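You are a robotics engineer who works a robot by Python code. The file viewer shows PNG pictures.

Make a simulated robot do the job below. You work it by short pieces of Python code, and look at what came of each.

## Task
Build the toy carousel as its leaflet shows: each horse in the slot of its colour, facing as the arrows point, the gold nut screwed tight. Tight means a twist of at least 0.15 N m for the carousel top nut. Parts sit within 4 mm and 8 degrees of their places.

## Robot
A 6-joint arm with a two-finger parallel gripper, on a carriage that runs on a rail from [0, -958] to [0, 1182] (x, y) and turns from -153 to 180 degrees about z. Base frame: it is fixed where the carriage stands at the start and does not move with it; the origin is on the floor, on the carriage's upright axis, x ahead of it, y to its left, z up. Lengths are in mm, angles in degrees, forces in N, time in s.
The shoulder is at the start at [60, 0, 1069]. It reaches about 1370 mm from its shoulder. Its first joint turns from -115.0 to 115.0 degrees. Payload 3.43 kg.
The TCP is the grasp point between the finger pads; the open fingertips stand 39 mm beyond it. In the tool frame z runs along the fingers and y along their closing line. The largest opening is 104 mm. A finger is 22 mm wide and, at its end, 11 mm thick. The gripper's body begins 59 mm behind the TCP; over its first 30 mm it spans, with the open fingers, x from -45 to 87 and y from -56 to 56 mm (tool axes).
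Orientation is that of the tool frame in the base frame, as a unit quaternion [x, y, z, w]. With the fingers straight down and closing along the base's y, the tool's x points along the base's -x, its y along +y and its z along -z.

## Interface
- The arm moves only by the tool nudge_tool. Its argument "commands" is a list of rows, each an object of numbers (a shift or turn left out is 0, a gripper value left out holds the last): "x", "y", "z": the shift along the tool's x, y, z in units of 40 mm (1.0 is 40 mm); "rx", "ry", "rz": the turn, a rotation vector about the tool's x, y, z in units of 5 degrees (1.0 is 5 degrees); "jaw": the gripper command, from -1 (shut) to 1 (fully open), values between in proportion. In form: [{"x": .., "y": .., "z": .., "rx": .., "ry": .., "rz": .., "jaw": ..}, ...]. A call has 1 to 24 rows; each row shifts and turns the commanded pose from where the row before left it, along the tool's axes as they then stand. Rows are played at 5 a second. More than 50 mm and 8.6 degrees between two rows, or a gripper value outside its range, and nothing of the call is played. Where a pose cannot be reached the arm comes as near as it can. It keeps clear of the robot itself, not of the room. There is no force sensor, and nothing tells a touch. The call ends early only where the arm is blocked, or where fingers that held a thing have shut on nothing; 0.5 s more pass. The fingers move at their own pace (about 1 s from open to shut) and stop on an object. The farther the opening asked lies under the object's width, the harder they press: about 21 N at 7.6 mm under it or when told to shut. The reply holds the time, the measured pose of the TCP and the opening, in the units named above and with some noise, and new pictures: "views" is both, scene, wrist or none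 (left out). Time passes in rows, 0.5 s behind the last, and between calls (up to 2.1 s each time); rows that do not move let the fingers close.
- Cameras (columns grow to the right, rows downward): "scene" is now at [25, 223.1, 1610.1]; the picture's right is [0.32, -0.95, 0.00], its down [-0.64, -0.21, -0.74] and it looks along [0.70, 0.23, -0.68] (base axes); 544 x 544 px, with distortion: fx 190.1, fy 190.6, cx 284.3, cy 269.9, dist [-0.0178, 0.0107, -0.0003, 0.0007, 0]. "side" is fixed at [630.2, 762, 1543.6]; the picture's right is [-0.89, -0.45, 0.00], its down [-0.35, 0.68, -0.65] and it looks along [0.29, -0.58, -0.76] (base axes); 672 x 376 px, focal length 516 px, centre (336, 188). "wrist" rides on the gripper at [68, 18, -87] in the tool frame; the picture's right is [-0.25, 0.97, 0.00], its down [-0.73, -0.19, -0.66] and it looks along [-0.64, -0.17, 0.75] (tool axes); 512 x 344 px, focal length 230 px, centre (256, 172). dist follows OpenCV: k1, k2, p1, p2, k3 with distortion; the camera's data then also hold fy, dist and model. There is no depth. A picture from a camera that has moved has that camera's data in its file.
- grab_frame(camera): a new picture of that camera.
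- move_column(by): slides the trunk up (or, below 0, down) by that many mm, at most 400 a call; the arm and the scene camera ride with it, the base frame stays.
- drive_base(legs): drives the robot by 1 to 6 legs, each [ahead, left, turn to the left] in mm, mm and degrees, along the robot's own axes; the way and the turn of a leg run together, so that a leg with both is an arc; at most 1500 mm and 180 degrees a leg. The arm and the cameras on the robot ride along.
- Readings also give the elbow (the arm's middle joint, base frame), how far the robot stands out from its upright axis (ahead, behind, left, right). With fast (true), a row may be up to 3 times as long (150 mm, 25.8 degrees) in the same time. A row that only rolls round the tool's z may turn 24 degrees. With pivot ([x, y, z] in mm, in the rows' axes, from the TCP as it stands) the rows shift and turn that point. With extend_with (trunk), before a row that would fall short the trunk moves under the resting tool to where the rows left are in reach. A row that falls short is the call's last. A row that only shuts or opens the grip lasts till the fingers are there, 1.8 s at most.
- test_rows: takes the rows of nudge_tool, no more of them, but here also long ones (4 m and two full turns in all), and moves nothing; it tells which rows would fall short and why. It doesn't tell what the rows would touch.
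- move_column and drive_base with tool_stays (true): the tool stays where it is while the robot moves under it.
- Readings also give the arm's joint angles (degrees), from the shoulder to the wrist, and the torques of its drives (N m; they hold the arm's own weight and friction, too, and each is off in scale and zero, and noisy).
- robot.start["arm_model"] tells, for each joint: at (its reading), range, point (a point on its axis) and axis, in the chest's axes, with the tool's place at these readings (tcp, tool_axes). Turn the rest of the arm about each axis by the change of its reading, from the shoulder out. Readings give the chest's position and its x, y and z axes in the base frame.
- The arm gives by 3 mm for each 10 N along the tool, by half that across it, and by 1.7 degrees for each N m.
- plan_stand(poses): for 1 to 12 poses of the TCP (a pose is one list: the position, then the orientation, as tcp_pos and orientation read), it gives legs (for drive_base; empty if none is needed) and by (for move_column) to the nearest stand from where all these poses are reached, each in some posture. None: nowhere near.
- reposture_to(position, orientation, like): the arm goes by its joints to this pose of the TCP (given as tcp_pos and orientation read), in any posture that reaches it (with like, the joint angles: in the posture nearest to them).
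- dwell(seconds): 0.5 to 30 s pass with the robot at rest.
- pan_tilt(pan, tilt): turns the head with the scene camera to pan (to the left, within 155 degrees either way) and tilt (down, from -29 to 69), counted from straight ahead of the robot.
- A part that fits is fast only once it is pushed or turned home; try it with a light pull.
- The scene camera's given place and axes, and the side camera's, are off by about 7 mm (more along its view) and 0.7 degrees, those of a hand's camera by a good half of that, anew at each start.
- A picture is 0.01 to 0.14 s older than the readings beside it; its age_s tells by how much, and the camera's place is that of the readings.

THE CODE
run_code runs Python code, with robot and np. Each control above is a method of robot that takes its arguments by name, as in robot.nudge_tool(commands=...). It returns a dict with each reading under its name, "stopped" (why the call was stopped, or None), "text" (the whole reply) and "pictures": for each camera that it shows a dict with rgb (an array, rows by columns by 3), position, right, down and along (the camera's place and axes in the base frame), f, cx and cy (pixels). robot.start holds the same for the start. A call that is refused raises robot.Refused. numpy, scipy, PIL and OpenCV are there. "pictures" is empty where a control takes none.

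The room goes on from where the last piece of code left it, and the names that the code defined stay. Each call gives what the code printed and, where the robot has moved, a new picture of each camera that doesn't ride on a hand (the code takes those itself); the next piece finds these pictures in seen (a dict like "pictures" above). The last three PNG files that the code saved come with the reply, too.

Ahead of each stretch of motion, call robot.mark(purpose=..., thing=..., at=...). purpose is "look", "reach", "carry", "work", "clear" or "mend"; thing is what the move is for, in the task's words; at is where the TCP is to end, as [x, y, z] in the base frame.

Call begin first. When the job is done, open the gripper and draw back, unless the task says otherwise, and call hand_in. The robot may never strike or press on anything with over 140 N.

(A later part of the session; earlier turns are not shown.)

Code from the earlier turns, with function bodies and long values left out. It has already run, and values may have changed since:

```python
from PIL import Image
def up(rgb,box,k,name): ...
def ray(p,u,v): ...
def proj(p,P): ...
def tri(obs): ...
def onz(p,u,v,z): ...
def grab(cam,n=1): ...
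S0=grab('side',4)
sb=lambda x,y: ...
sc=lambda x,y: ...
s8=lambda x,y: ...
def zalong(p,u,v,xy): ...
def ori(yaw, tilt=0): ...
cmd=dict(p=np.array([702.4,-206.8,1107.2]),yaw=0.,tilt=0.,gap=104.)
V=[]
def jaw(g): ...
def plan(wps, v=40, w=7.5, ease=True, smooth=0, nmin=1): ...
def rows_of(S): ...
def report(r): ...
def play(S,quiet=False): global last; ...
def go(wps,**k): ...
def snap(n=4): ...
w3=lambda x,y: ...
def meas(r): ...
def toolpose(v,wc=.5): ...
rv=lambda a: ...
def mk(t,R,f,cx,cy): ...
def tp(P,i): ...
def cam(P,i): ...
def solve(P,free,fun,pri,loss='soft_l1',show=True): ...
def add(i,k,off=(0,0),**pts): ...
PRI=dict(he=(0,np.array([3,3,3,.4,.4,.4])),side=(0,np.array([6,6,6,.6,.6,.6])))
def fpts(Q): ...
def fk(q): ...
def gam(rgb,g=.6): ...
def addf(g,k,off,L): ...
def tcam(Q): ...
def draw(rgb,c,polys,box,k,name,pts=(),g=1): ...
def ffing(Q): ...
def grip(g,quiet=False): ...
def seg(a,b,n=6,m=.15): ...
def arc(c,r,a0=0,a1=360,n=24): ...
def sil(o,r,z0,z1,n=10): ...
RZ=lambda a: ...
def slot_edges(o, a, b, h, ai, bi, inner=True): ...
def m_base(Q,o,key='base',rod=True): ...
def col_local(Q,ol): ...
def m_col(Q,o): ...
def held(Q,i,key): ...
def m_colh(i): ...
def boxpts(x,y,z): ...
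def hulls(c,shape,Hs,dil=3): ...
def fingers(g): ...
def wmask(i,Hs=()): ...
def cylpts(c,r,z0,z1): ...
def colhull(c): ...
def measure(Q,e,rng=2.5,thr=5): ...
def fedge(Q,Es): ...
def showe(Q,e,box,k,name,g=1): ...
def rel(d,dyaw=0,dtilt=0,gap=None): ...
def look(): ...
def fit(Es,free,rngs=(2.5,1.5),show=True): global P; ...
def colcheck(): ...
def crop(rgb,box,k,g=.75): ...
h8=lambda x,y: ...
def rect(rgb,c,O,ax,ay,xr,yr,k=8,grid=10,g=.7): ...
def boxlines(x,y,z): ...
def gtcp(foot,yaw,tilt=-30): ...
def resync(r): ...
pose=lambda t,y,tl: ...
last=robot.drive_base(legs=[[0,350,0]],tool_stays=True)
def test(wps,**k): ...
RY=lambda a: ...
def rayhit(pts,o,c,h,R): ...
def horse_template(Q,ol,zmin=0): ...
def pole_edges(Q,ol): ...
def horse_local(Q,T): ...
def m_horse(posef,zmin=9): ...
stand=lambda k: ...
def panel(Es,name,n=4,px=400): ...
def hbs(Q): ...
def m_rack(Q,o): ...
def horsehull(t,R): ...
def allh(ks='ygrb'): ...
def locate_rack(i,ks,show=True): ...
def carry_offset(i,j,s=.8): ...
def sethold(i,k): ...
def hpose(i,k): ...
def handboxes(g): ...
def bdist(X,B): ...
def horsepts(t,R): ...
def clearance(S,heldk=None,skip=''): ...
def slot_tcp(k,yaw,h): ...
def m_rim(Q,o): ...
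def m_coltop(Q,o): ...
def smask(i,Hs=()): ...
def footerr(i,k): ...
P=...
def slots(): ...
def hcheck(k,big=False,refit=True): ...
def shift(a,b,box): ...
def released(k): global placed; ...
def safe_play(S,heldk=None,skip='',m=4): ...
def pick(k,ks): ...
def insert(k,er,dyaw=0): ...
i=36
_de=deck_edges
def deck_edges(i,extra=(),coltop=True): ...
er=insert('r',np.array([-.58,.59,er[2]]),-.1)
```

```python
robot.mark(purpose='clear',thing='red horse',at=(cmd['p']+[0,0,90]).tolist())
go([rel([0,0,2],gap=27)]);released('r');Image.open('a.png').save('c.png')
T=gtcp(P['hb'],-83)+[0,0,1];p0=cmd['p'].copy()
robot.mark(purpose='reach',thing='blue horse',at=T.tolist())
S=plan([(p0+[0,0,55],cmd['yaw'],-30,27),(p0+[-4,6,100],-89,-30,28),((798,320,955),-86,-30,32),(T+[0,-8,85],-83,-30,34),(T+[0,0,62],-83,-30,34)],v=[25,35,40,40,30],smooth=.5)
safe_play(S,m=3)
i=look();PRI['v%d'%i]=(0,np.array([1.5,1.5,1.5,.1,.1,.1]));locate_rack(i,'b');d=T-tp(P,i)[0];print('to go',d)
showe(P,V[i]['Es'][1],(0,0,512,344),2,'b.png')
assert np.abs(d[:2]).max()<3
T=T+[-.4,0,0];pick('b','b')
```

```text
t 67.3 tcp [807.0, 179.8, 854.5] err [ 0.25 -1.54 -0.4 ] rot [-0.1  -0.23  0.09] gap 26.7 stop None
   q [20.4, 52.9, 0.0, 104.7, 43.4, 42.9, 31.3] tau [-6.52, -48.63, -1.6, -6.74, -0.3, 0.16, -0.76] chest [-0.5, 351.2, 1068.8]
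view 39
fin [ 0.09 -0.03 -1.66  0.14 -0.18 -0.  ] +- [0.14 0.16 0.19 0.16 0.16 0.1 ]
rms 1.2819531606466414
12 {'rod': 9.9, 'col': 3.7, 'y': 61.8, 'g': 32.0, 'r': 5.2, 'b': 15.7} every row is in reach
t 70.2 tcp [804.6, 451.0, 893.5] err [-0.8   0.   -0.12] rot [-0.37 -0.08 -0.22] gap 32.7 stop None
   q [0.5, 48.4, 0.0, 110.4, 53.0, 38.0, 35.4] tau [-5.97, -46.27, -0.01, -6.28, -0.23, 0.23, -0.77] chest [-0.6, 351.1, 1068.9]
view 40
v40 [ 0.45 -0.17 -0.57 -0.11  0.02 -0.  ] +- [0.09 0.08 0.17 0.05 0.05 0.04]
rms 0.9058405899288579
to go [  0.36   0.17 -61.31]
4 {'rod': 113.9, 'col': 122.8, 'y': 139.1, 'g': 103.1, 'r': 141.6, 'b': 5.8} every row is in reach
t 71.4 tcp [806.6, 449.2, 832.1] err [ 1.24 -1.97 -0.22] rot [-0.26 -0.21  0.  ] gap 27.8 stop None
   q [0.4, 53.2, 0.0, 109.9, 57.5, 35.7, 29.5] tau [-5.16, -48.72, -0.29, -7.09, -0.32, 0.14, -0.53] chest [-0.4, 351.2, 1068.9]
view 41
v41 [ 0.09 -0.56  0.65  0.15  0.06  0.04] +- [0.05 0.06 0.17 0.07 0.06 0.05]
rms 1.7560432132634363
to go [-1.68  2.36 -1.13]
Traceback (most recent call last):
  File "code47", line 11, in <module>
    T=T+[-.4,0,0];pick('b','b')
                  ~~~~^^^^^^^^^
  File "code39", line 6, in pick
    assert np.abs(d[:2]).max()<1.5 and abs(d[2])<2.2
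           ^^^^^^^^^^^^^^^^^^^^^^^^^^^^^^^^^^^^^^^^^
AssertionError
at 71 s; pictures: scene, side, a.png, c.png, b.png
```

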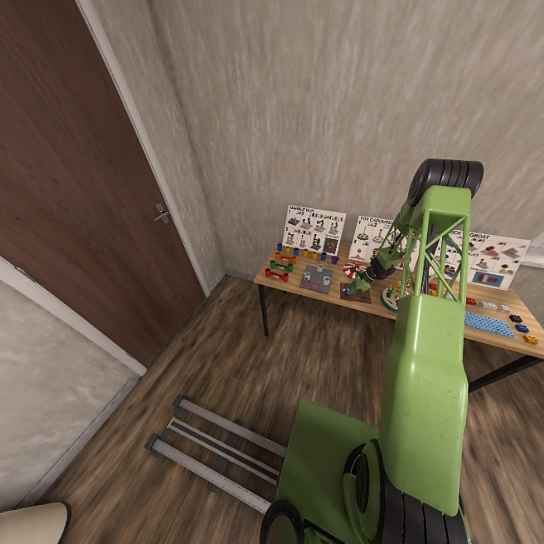

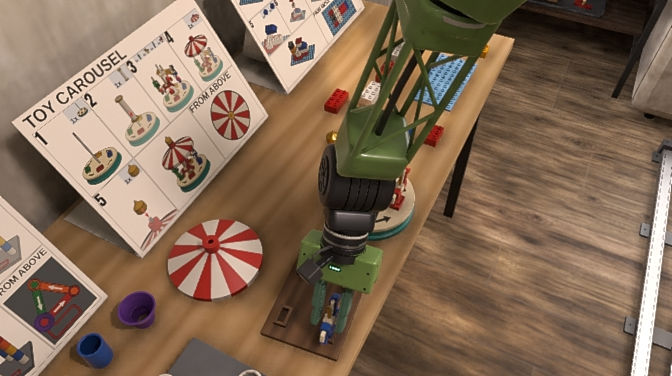

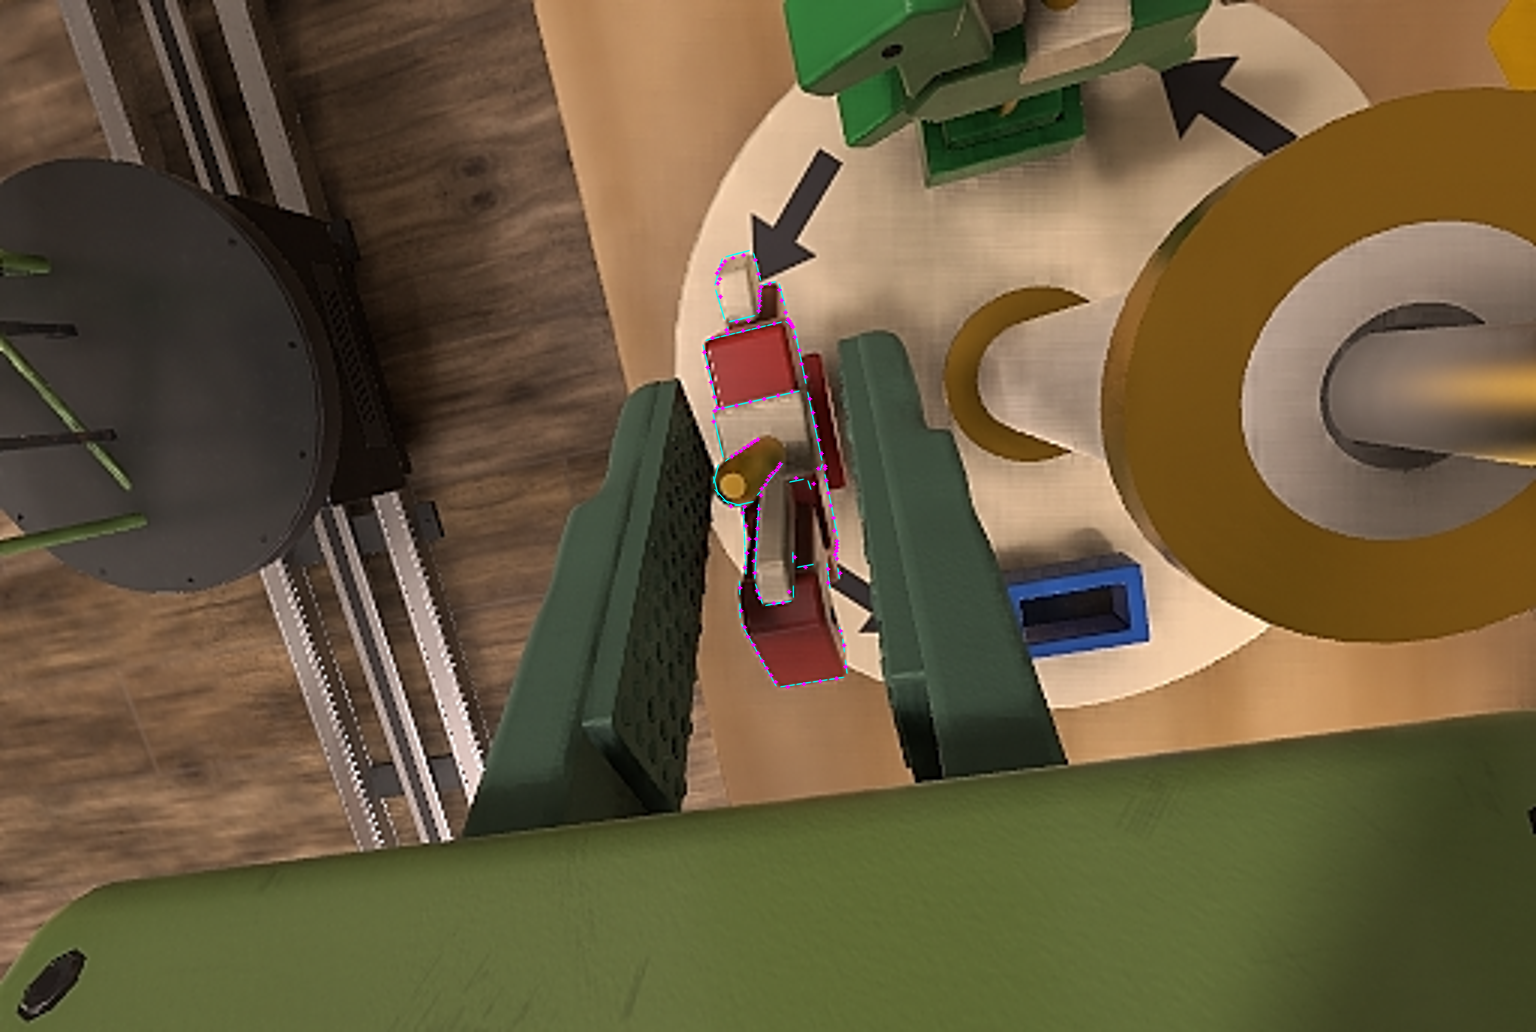

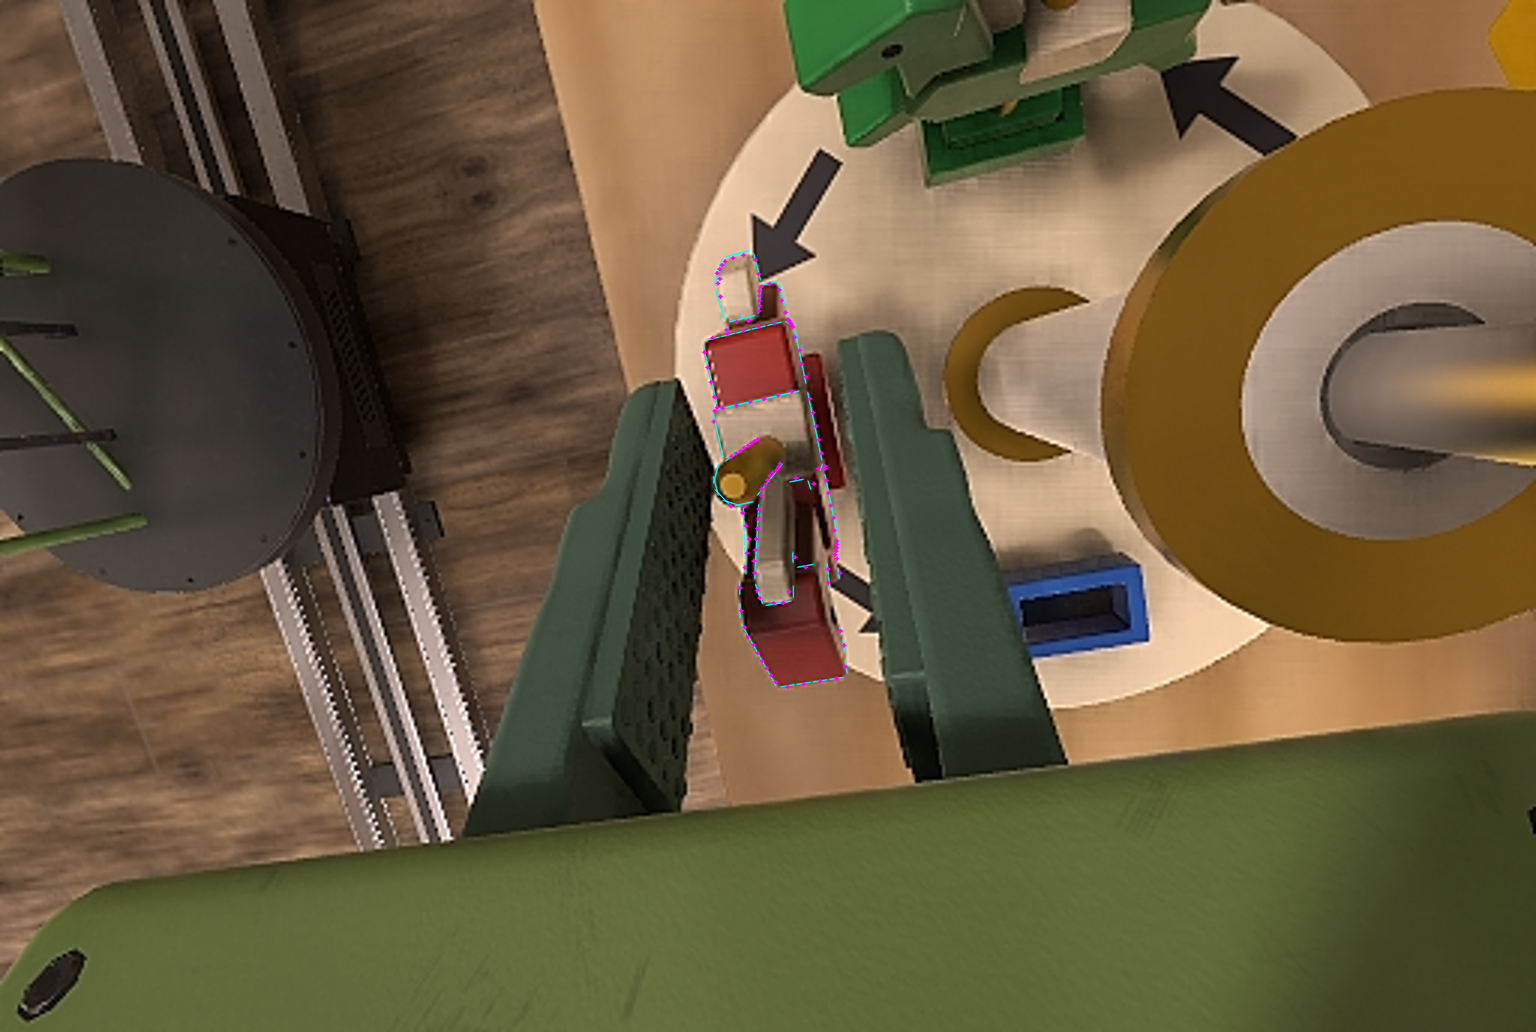

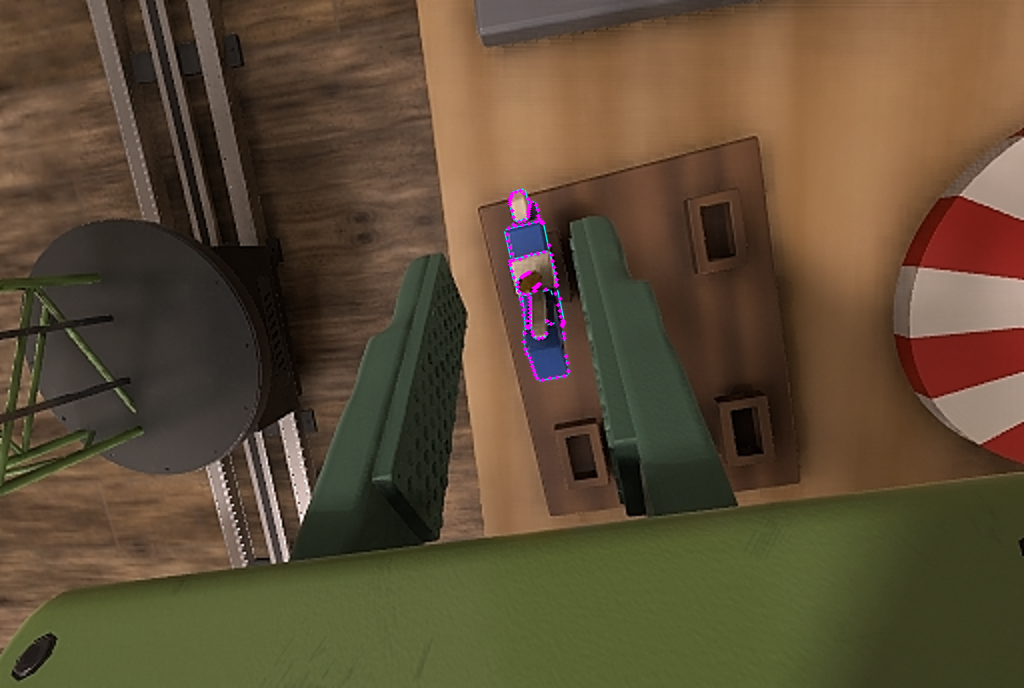

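```python
i=41;best=[]
for dx,dy in[(0,0),(-1,1.5),(0,1.5),(-1,0)]:
    P['v41']=np.array([dx,dy,0.5,0,0,0.]);fit(V[i]['Es'],['v41'],(4,2.5,1.5),False);r=fedge(P,V[i]['Es']);best.append((np.sum(np.abs(r)<1),P['v41'].copy()));print(best[-1],np.sqrt(np.mean(r**2)))
P['v41']=max(best,key=lambda b:b[0])[1];fit(V[i]['Es'],['v41'],(1.5,));T=gtcp(P['hb'],-83)+[0,0,1];print('to go',T-tp(P,i)[0])
showe(P,V[i]['Es'][1],(150,50,400,260),5,'a.png',.7)
```

```text
(np.int64(81), array([-0.35,  1.48,  0.97,  0.41,  0.02,  0.12])) 1.5889626868697175
(np.int64(116), array([-0.48,  2.37,  0.52, -0.01, -0.12, -0.01])) 1.2481832339481729
(np.int64(117), array([-0.45,  2.38,  0.55, -0.  , -0.1 , -0.02])) 1.2289163616107883
(np.int64(114), array([-0.52,  2.29,  0.47,  0.06, -0.14, -0.02])) 1.2273823946822289
v41 [-0.46  2.37  0.52  0.01 -0.1  -0.03] +- [0.04 0.04 0.13 0.06 0.05 0.04]
rms 1.2133584740744947
to go [-0.74 -0.57 -0.99]
at 71 s; pictures: a.png
```

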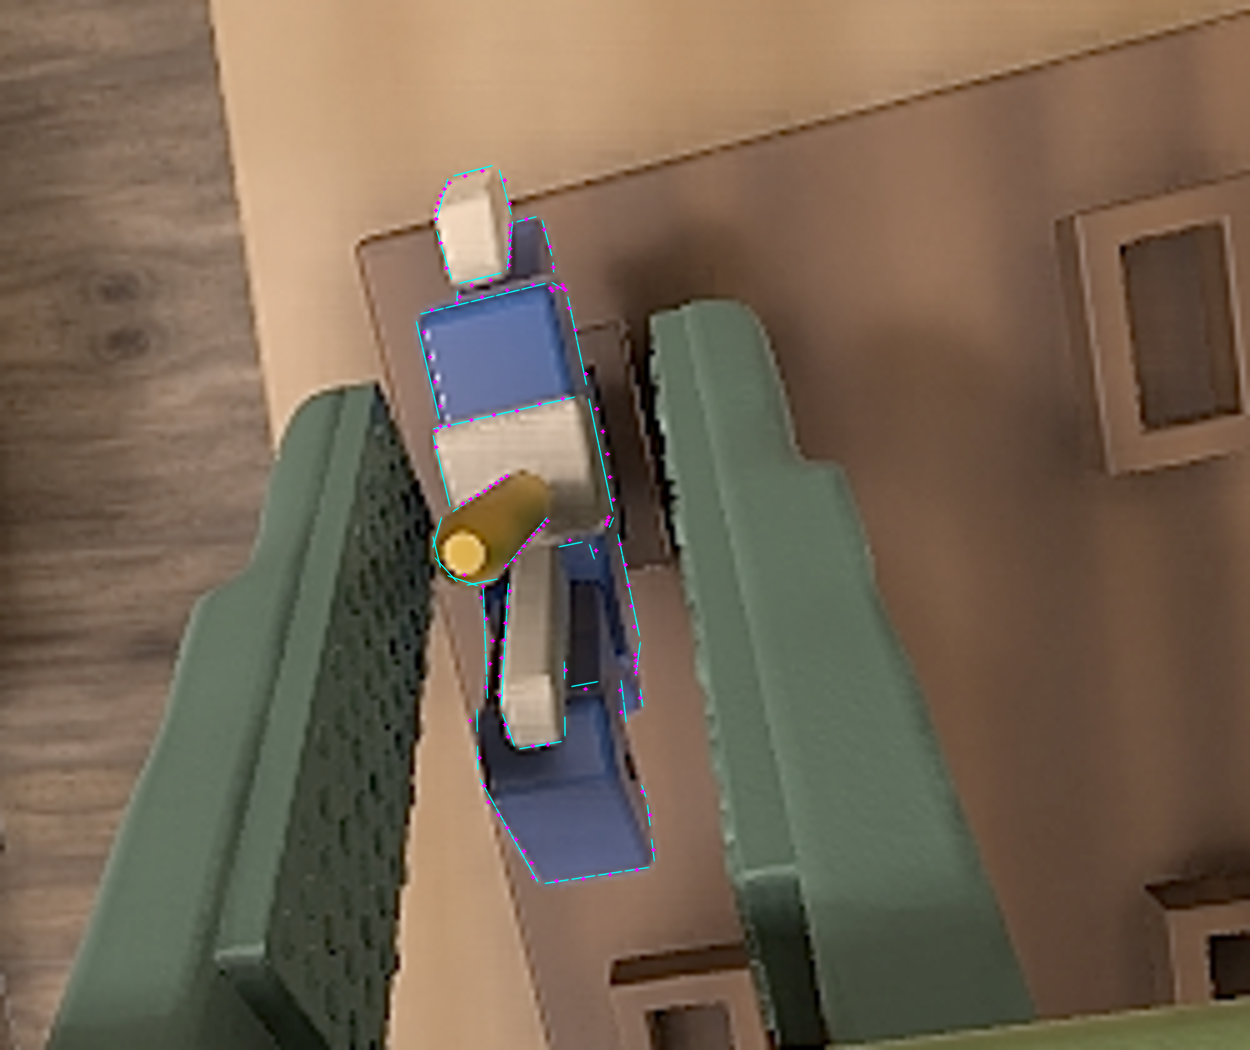

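```python
def look():
    p=snap();i=len(V)-1;p['wc']=0;t,R=toolpose(p)
    if np.abs(t-cmd['p']).max()<2.8: t=.5*t+.5*cmd['p']
    p['tp']=(t,R);P['v%d'%i]=np.zeros(6);PRI['v%d'%i]=(0,np.array([.8,.8,.8,.08,.08,.08]));p['S']=grab('side',4)['rgb'];return i
k='b';sethold(41,k);print('before',P['H'+k]);PRI['H'+k][0][1]=0;P['H'+k][1]=0
grip(0);i=look()
e=dict(i=i,rgb=V[i]['rgb'],m=m_horse(hpose(i,k)),mask=wmask(i));fit([e],['H'+k])
assert 12<last['finger_gap']<16
p0=cmd['p'].copy();yw=P['base'][3]+.2;A=slot_tcp('b',yw,0)
robot.mark(purpose='carry',thing='blue horse',at=A.tolist())
S=plan([(p0+[0,0,24],-83,-30,0),((790,330,955),-65,-30,0),((783,175,965),-42,-30,0),((820,120,962),-15,-30,0),(A+[0,-3,92],yw,-30,0),(A+[0,0,55],yw,-30,0),(A+[0,0,17],yw,-30,0)],v=[14,42,42,35,30,25,20],w=8.3,smooth=.5)
safe_play(S,'b',m=7)
er=hcheck('b',True)
```

```text
before [-25.01  -0.94  56.24   0.     0.     0.  ]
t 72.2 tcp [806.5, 449.0, 831.8] err [ 1.14 -2.17 -0.52] rot [-0.26 -0.21  0.  ] gap 14.0 stop None
   q [0.4, 53.2, 0.0, 109.9, 57.5, 35.6, 29.5] tau [-6.73, -48.2, -2.23, -5.5, -0.45, 0.19, -0.61] chest [-0.5, 351.2, 1068.8]
view 42
Hb [-24.39   0.12  55.35   0.04   0.1    0.23] +- [0.16 0.24 0.26 0.24 0.21 0.17]
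rms 1.2039832472690077
19 {'rod': 10.2, 'col': 11.0, 'y': 17.3, 'g': 50.3, 'r': 14.9} every row is in reach
t 76.5 tcp [866.2, 132.7, 875.3] err [-0.72 -1.12  1.09] rot [-0.07 -0.2  -0.03] gap 14.0 stop None
   q [13.4, 58.5, 0.0, 82.5, -7.5, 68.2, -9.4] tau [-5.99, -54.53, -1.24, -8.93, -0.59, 0.28, -0.77] chest [-0.6, 351.2, 1068.9]
view 43
v43 [-0.98 -0.65  0.26  0.1  -0.01 -0.02] +- [0.07 0.08 0.15 0.04 0.04 0.06]
rms 0.6081191716836558
Hb [-24.04   0.27  55.04   0.16   0.09   0.15] +- [0.18 0.24 0.26 0.23 0.21 0.17]
rms 1.3305734485142684
foot-slot [-1.24 -1.06 18.22] rot [0.01 0.26 0.25]
at 76 s; pictures: scene, side, a.png, b.png, c.png
```

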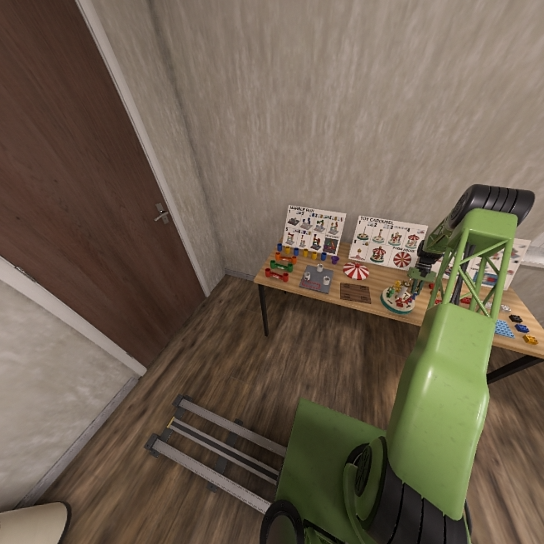

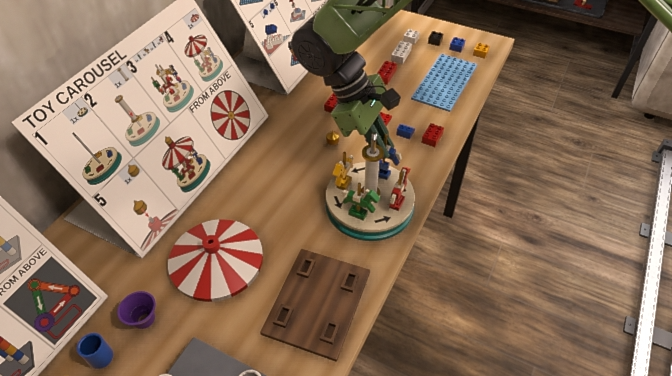

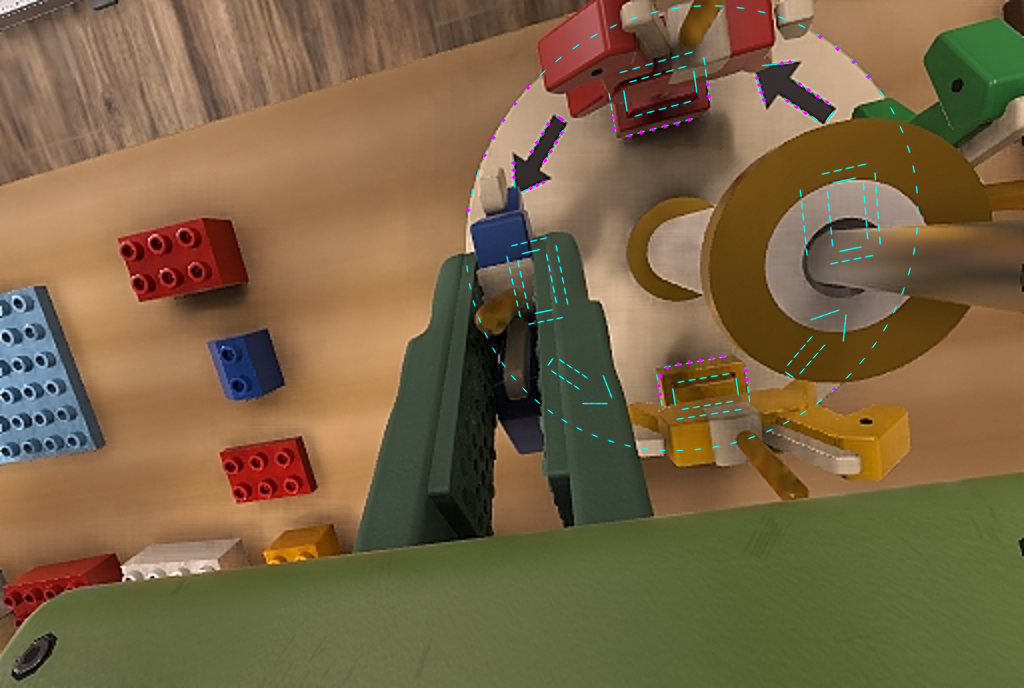

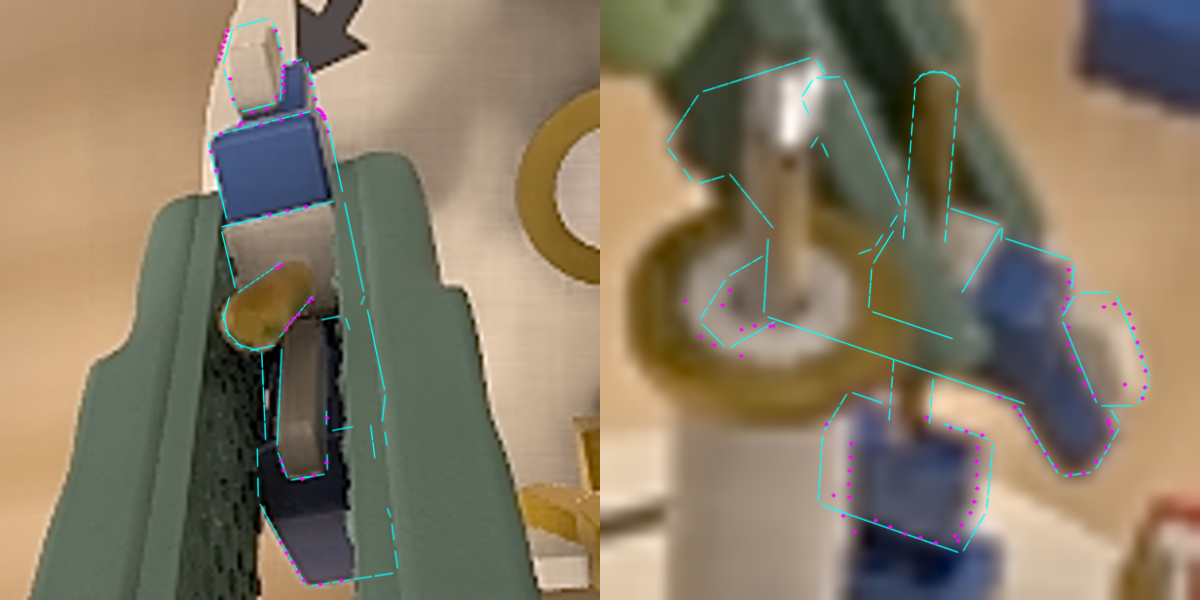

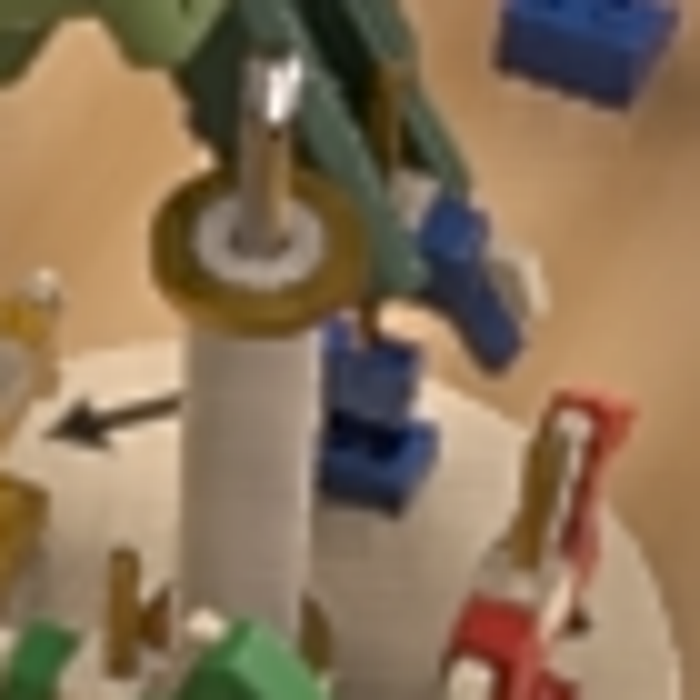

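```python
er=insert('b',er+[.2,-.1,0],-.1)
```

```text
t 77.4 tcp [868.6, 134.8, 867.3] err [ 0.64 -0.18  0.31] rot [-0.07 -0.2   0.07] gap 14.0 stop None
   q [13.3, 59.0, 0.0, 82.4, -7.5, 67.9, -9.2] tau [-5.8, -53.89, -0.91, -9.82, -0.73, 0.26, -0.78] chest [-0.6, 351.2, 1068.9]
view 44
v44 [-1.85 -0.69  0.04  0.11 -0.02 -0.03] +- [0.07 0.07 0.13 0.04 0.04 0.06]
rms 0.5434990238512184
Hb [-24.37   0.08  55.15  -0.03  -0.1   -0.18] +- [0.17 0.26 0.26 0.26 0.21 0.17]
rms 1.1433816364743257
foot-slot [-0.17  0.39 10.13] rot [-0.13  0.09 -0.05]
t 78.3 tcp [866.6, 133.9, 861.4] err [-1.5  -0.77  0.54] rot [-0.07 -0.09  0.07] gap 14.0 stop None
   q [13.2, 59.4, 0.0, 82.3, -7.5, 67.6, -9.2] tau [-5.92, -54.71, -1.63, -9.05, -0.42, 0.31, -0.59] chest [-0.5, 351.2, 1068.9]
view 45
v45 [-0.95  0.07  0.45  0.08 -0.09 -0.04] +- [0.07 0.06 0.13 0.04 0.04 0.06]
rms 0.5731743653436843
Hb [-24.4    0.05  55.2   -0.03  -0.09  -0.13] +- [0.17 0.25 0.26 0.24 0.21 0.16]
rms 0.9977803136893169
foot-slot [-0.21  0.46  4.47] rot [-0.18  0.11 -0.02]
t 79.2 tcp [867.3, 133.2, 855.6] err [-0.8  -1.47  3.61] rot [ 0.01  0.02 -0.07] gap 14.0 stop None
   q [13.3, 59.9, 0.0, 82.1, -7.5, 67.4, -9.2] tau [-5.63, -49.95, -0.47, -8.84, -0.55, -0.8, -0.78] chest [-0.8, 351.2, 1069.1]
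view 46
v46 [-0.68  0.47 -0.02  0.01 -0.14 -0.06] +- [0.06 0.06 0.12 0.03 0.04 0.06]
rms 0.5490521378511977
Hb [-24.51  -0.03  55.2   -0.12  -0.18  -0.22] +- [0.17 0.25 0.26 0.25 0.21 0.16]
rms 1.0400936791647506
foot-slot [ 0.13 -0.31 -1.58] rot [-0.27 -0.   -0.11]
at 79 s; pictures: scene, side, a.png, b.png, c.png
```

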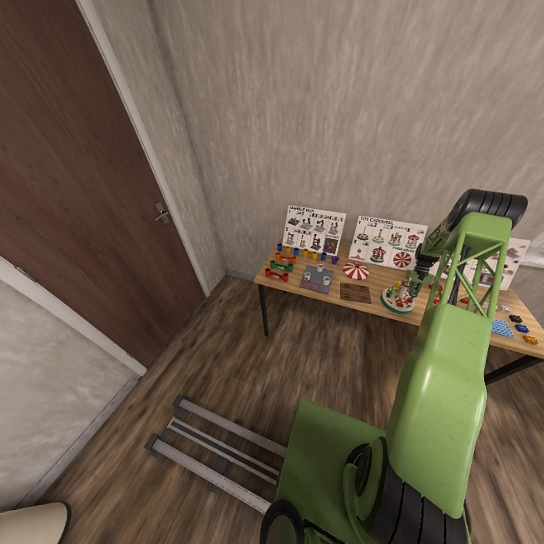

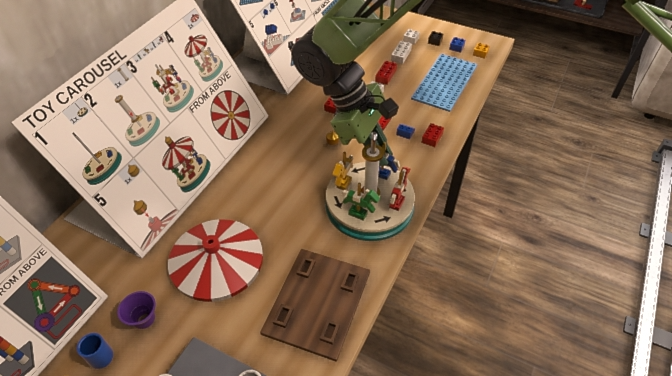

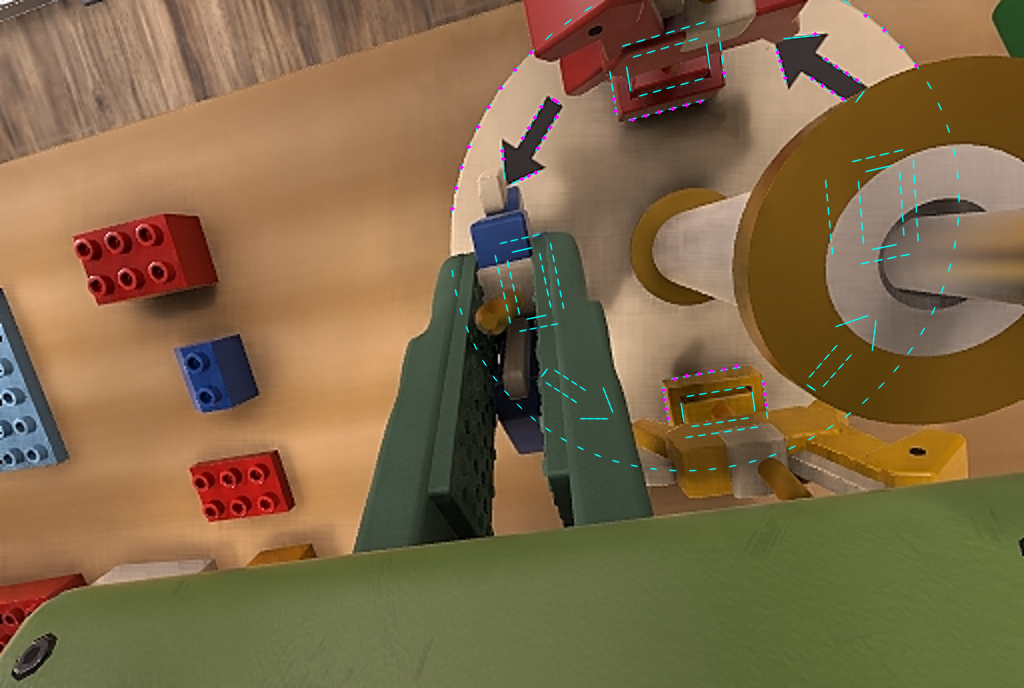

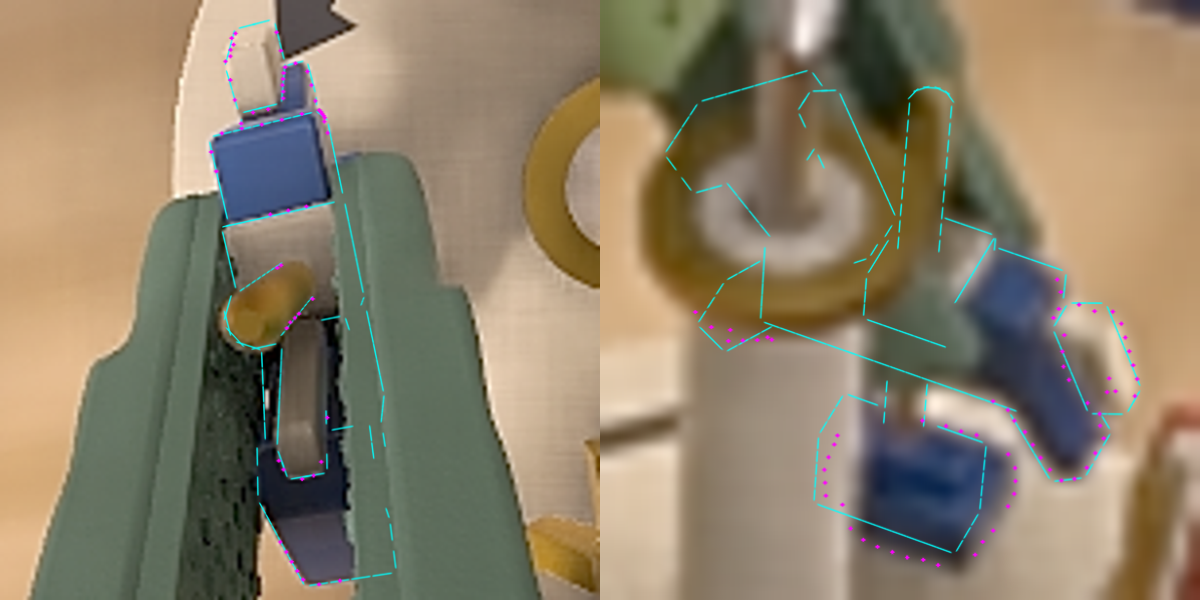

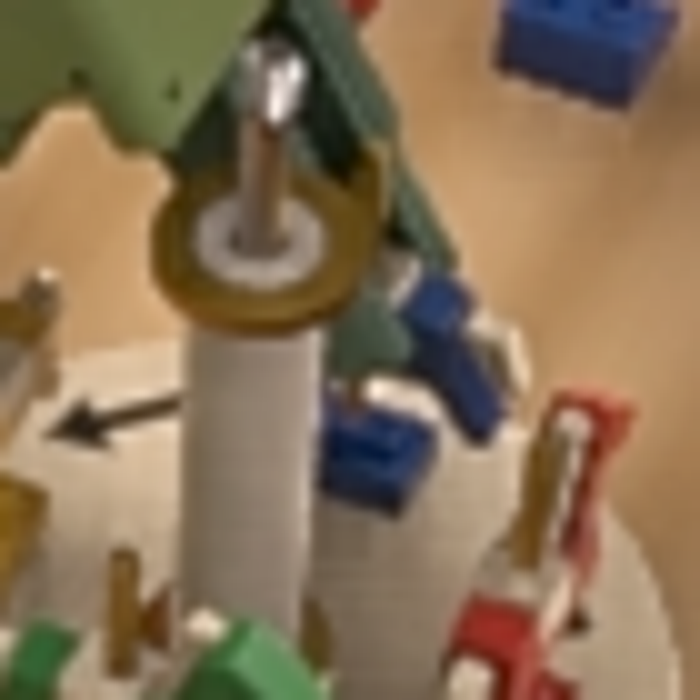

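```python
robot.mark(purpose='clear',thing='blue horse',at=(cmd['p']+[0,0,90]).tolist())
go([rel([0,0,2.5],gap=27)]);released('b')
c=cam(P,12)
print('hole',tri([(c,213/3,321/3),(cam(P,32),314/3,634/3),(cam(P,3),800/3,712/3),(cam(P,'s'),150+241/4,100+566/4)]))
print('rim',tri([(c,334/3,73/3),(cam(P,32),415/3,366/3),(cam(P,3),801/3,551/3)]))
print('knob base',tri([(c,265/3,279/3),(cam(P,32),355/3,579/3),(cam(P,3),800/3,675/3)]))
Image.fromarray(crop(V[32]['rgb'],(0,110,210,275),7)).save('b.png')
```

```text
t 79.9 tcp [867.1, 133.4, 854.6] err [-1.   -1.27  0.11] rot [0.04 0.02 0.04] gap 26.5 stop None
   q [13.3, 59.9, 0.0, 82.1, -7.5, 67.4, -9.2] tau [-6.53, -54.49, -1.53, -9.83, -0.55, 0.12, -0.7] chest [-0.4, 351.2, 1068.8]
view 47
fin [-0.21 -0.23 -1.38 -0.01  0.25 -0.13] +- [0.17 0.14 0.19 0.16 0.17 0.1 ]
rms 1.2346782544041828
hole (array([1049.71,  422.37,  819.69]), [0.1, 0.3, 0.4, 0.4])
rim (array([1029.65,  343.37,  773.88]), [0.2, 0.2, 0.4])
knob base (array([1045.45,  409.6 ,  803.67]), [0.6, 0.1, 0.6])
at 80 s; pictures: scene, side, a.png, b.png
```

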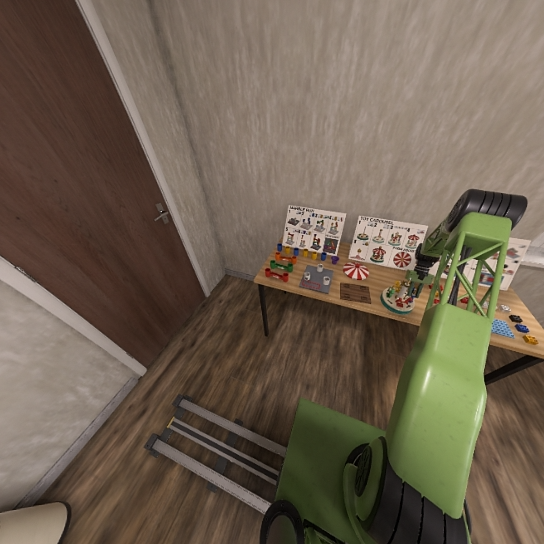

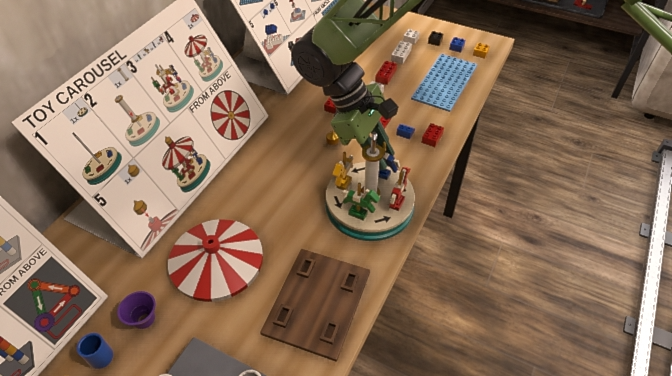

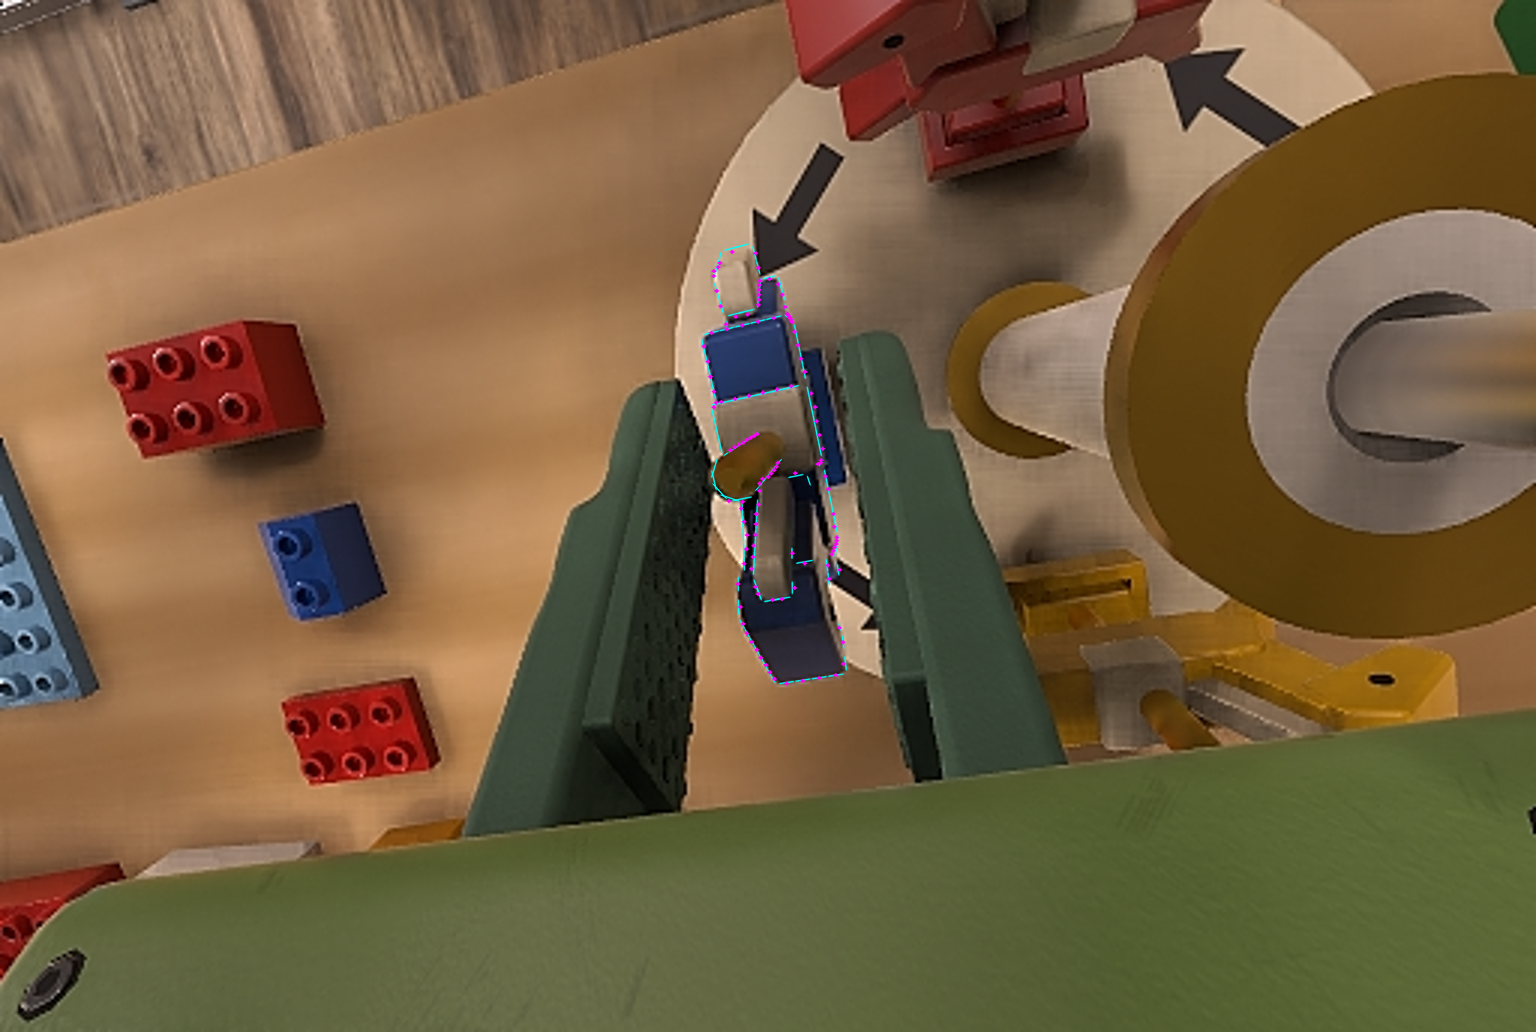

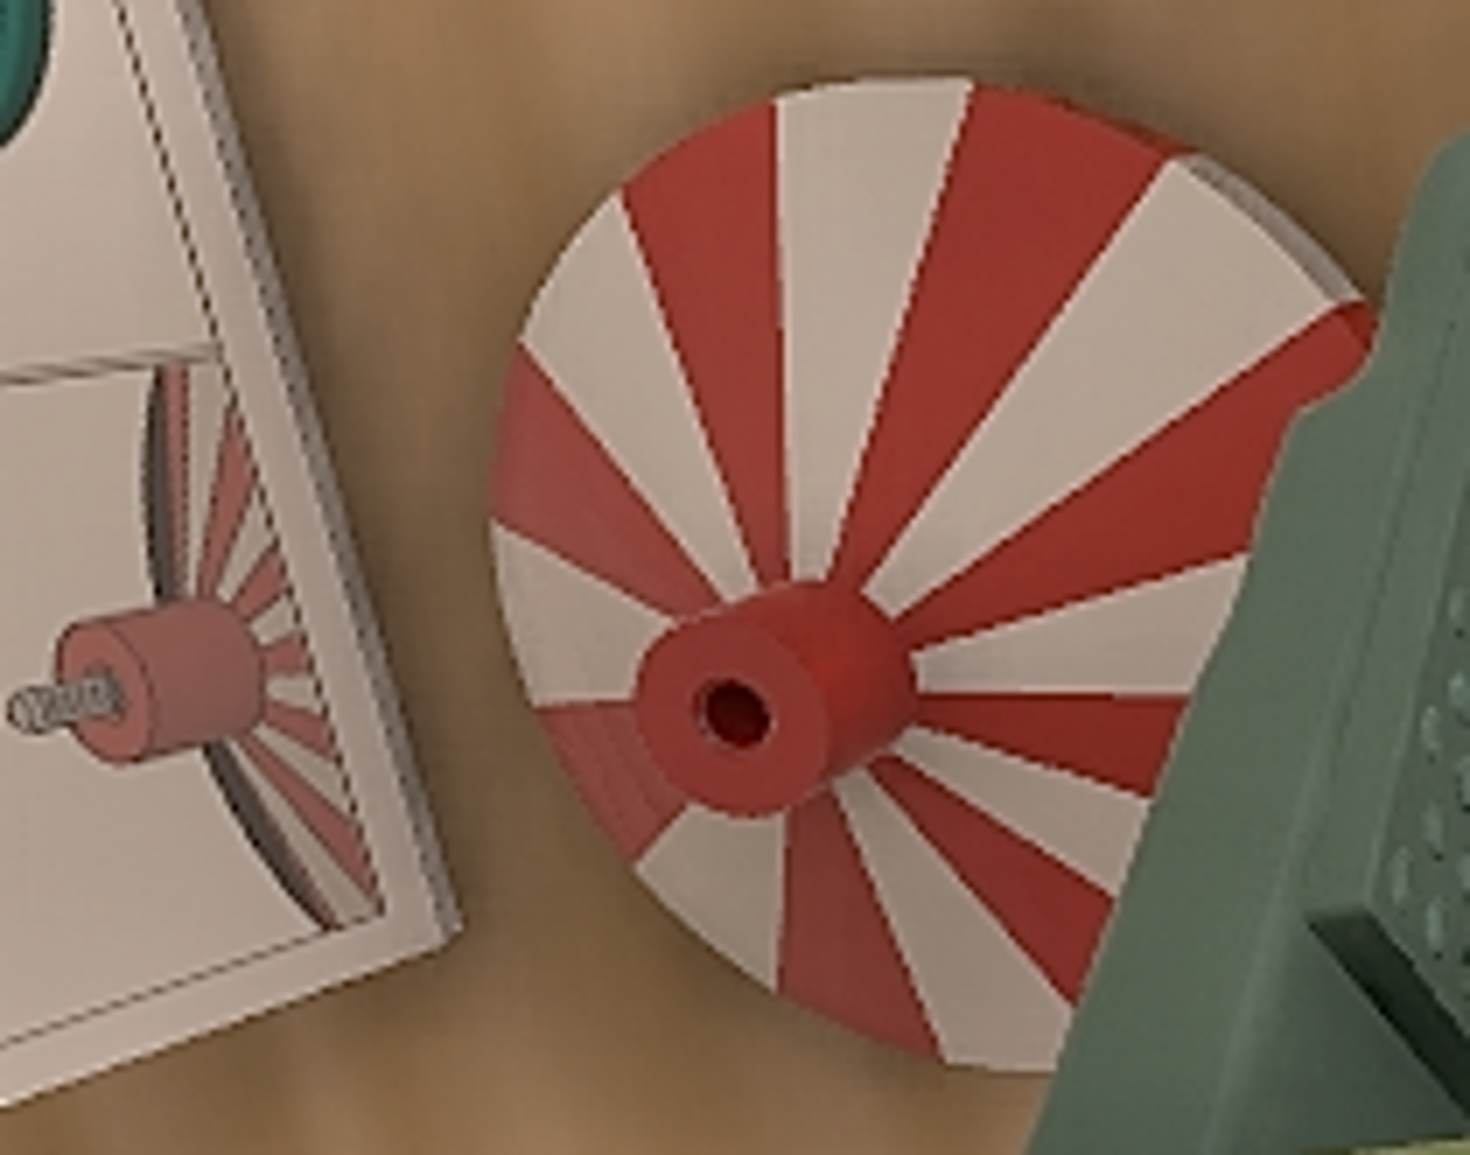

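```python
P['can']=np.array([1049.7,422.4,819.7,8.25]);PRI['can']=(P['can'].copy(),np.array([2,2,2,2.]))
P['kd']=np.array([13,-16.2,81.5,-45.8,-56.2,5.]);PRI['kd']=(P['kd'].copy(),np.array([1,1,1,1,1,.5]))
def can_local(Q,ol,oz):
    rk,zk,rr,zr,zb,rh=Q['kd'];az=np.degrees(np.arctan2(oz[1],oz[0]));d=np.hypot(oz[0],oz[1])
    E=[seg([rk,0,zk],[rr,0,zr],8,.06)@RZ(22.5*j).T for j in range(16)]+[arc([0,0,0],rk,az+100,az+260,14),arc([0,0,zk],rk,az-70,az+70,12),arc([0,0,0],rh,az-80,az+80,6)]
    b=0 if d<82 else np.degrees(np.arccos(82/d))
    E.append(arc([0,0,zr],rr,az+b+3,az+357-b,48))
    if b>15: E.append(arc([0,0,zb],rr,az-b+8,az+b-8,12))
    return np.concatenate(E)
def m_can(posef):
    cache={}
    def f(Q,o):
        t,R=posef(Q);ol=R.T@(o-t)
        if cache.get('o') is not o:
            cache.update(o=o,oz=ol);E=can_local(Q,ol,ol);vis=np.ones(len(E),bool);n=128
            vis[:n]=~rayhit(E[:n,0],ol,np.array([0,0,-7]),np.array([13.5,13.5,8.5]),RZ(np.degrees(np.arctan2(ol[1],ol[0]))));vis[n+32:]=~rayhit(E[n+32:,0],ol,np.array([0,0,-7]),np.array([14,14,10]),np.eye(3));cache['vis']=vis
        return can_local(Q,ol,cache['oz'])[cache['vis']]@R.T+t
    return f
EC=[dict(i=i,rgb=V[i]['rgb'],m=m_can(stand('can')),mask=wmask(i)) for i in(2,10,12,13,32)]+[dict(i='s',rgb=S0['rgb'],m=m_can(stand('can')))]
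fit(EC,['can','kd'],(2.5,1.5))
T=P['can'][:3]+[0,0,9.8];p0=cmd['p'].copy()
robot.mark(purpose='reach',thing='carousel canopy',at=T.tolist())
S=plan([(p0+[0,0,55],cmd['yaw'],-30,27),(p0+[8,-4,105],1,-30,28),((950,160,975),3,-22,34),(T+[-10,-25,85],8,-2,46),(T+[0,0,50],8,0,46)],v=[25,35,40,42,30],smooth=.5)
safe_play(S,m=3)
i=look();e=dict(i=i,rgb=V[i]['rgb'],m=m_can(stand('can')),mask=wmask(i));fit([e],['v%d'%i],(4,2.5,1.5));EC.append(e);print('to go',T-tp(P,i)[0])
showe(P,e,(0,0,512,344),3,'a.png')
```

```text
can [1049.61  423.    820.1     8.6 ] +- [0.06 0.03 0.12 0.03]
kd [ 13.92 -17.14  81.91 -46.72 -57.65   4.99] +- [0.05 0.12 0.06 0.12 0.24 0.13]
rms 0.6156842654377407
15 {'rod': 11.2, 'col': 3.9, 'y': 13.1, 'g': 61.9, 'r': 33.6, 'b': 5.1} every row is in reach
t 83.3 tcp [1049.6, 421.9, 880.2] err [-0.01 -1.1   0.3 ] rot [-0.11 -0.12 -0.09] gap 44.6 stop None
   q [-4.2, 60.2, 0.0, 72.3, -0.2, 47.5, -3.6] tau [-6.11, -57.25, -2.2, -11.79, -0.4, -0.29, -0.61] chest [-0.4, 351.2, 1068.9]
view 48
v48 [ 0.14  0.17  0.95  0.   -0.01  0.02] +- [0.12 0.1  0.16 0.06 0.06 0.04]
rms 0.46898392153157403
to go [ -0.14   0.38 -51.1 ]
at 83 s; pictures: scene, side, a.png
```

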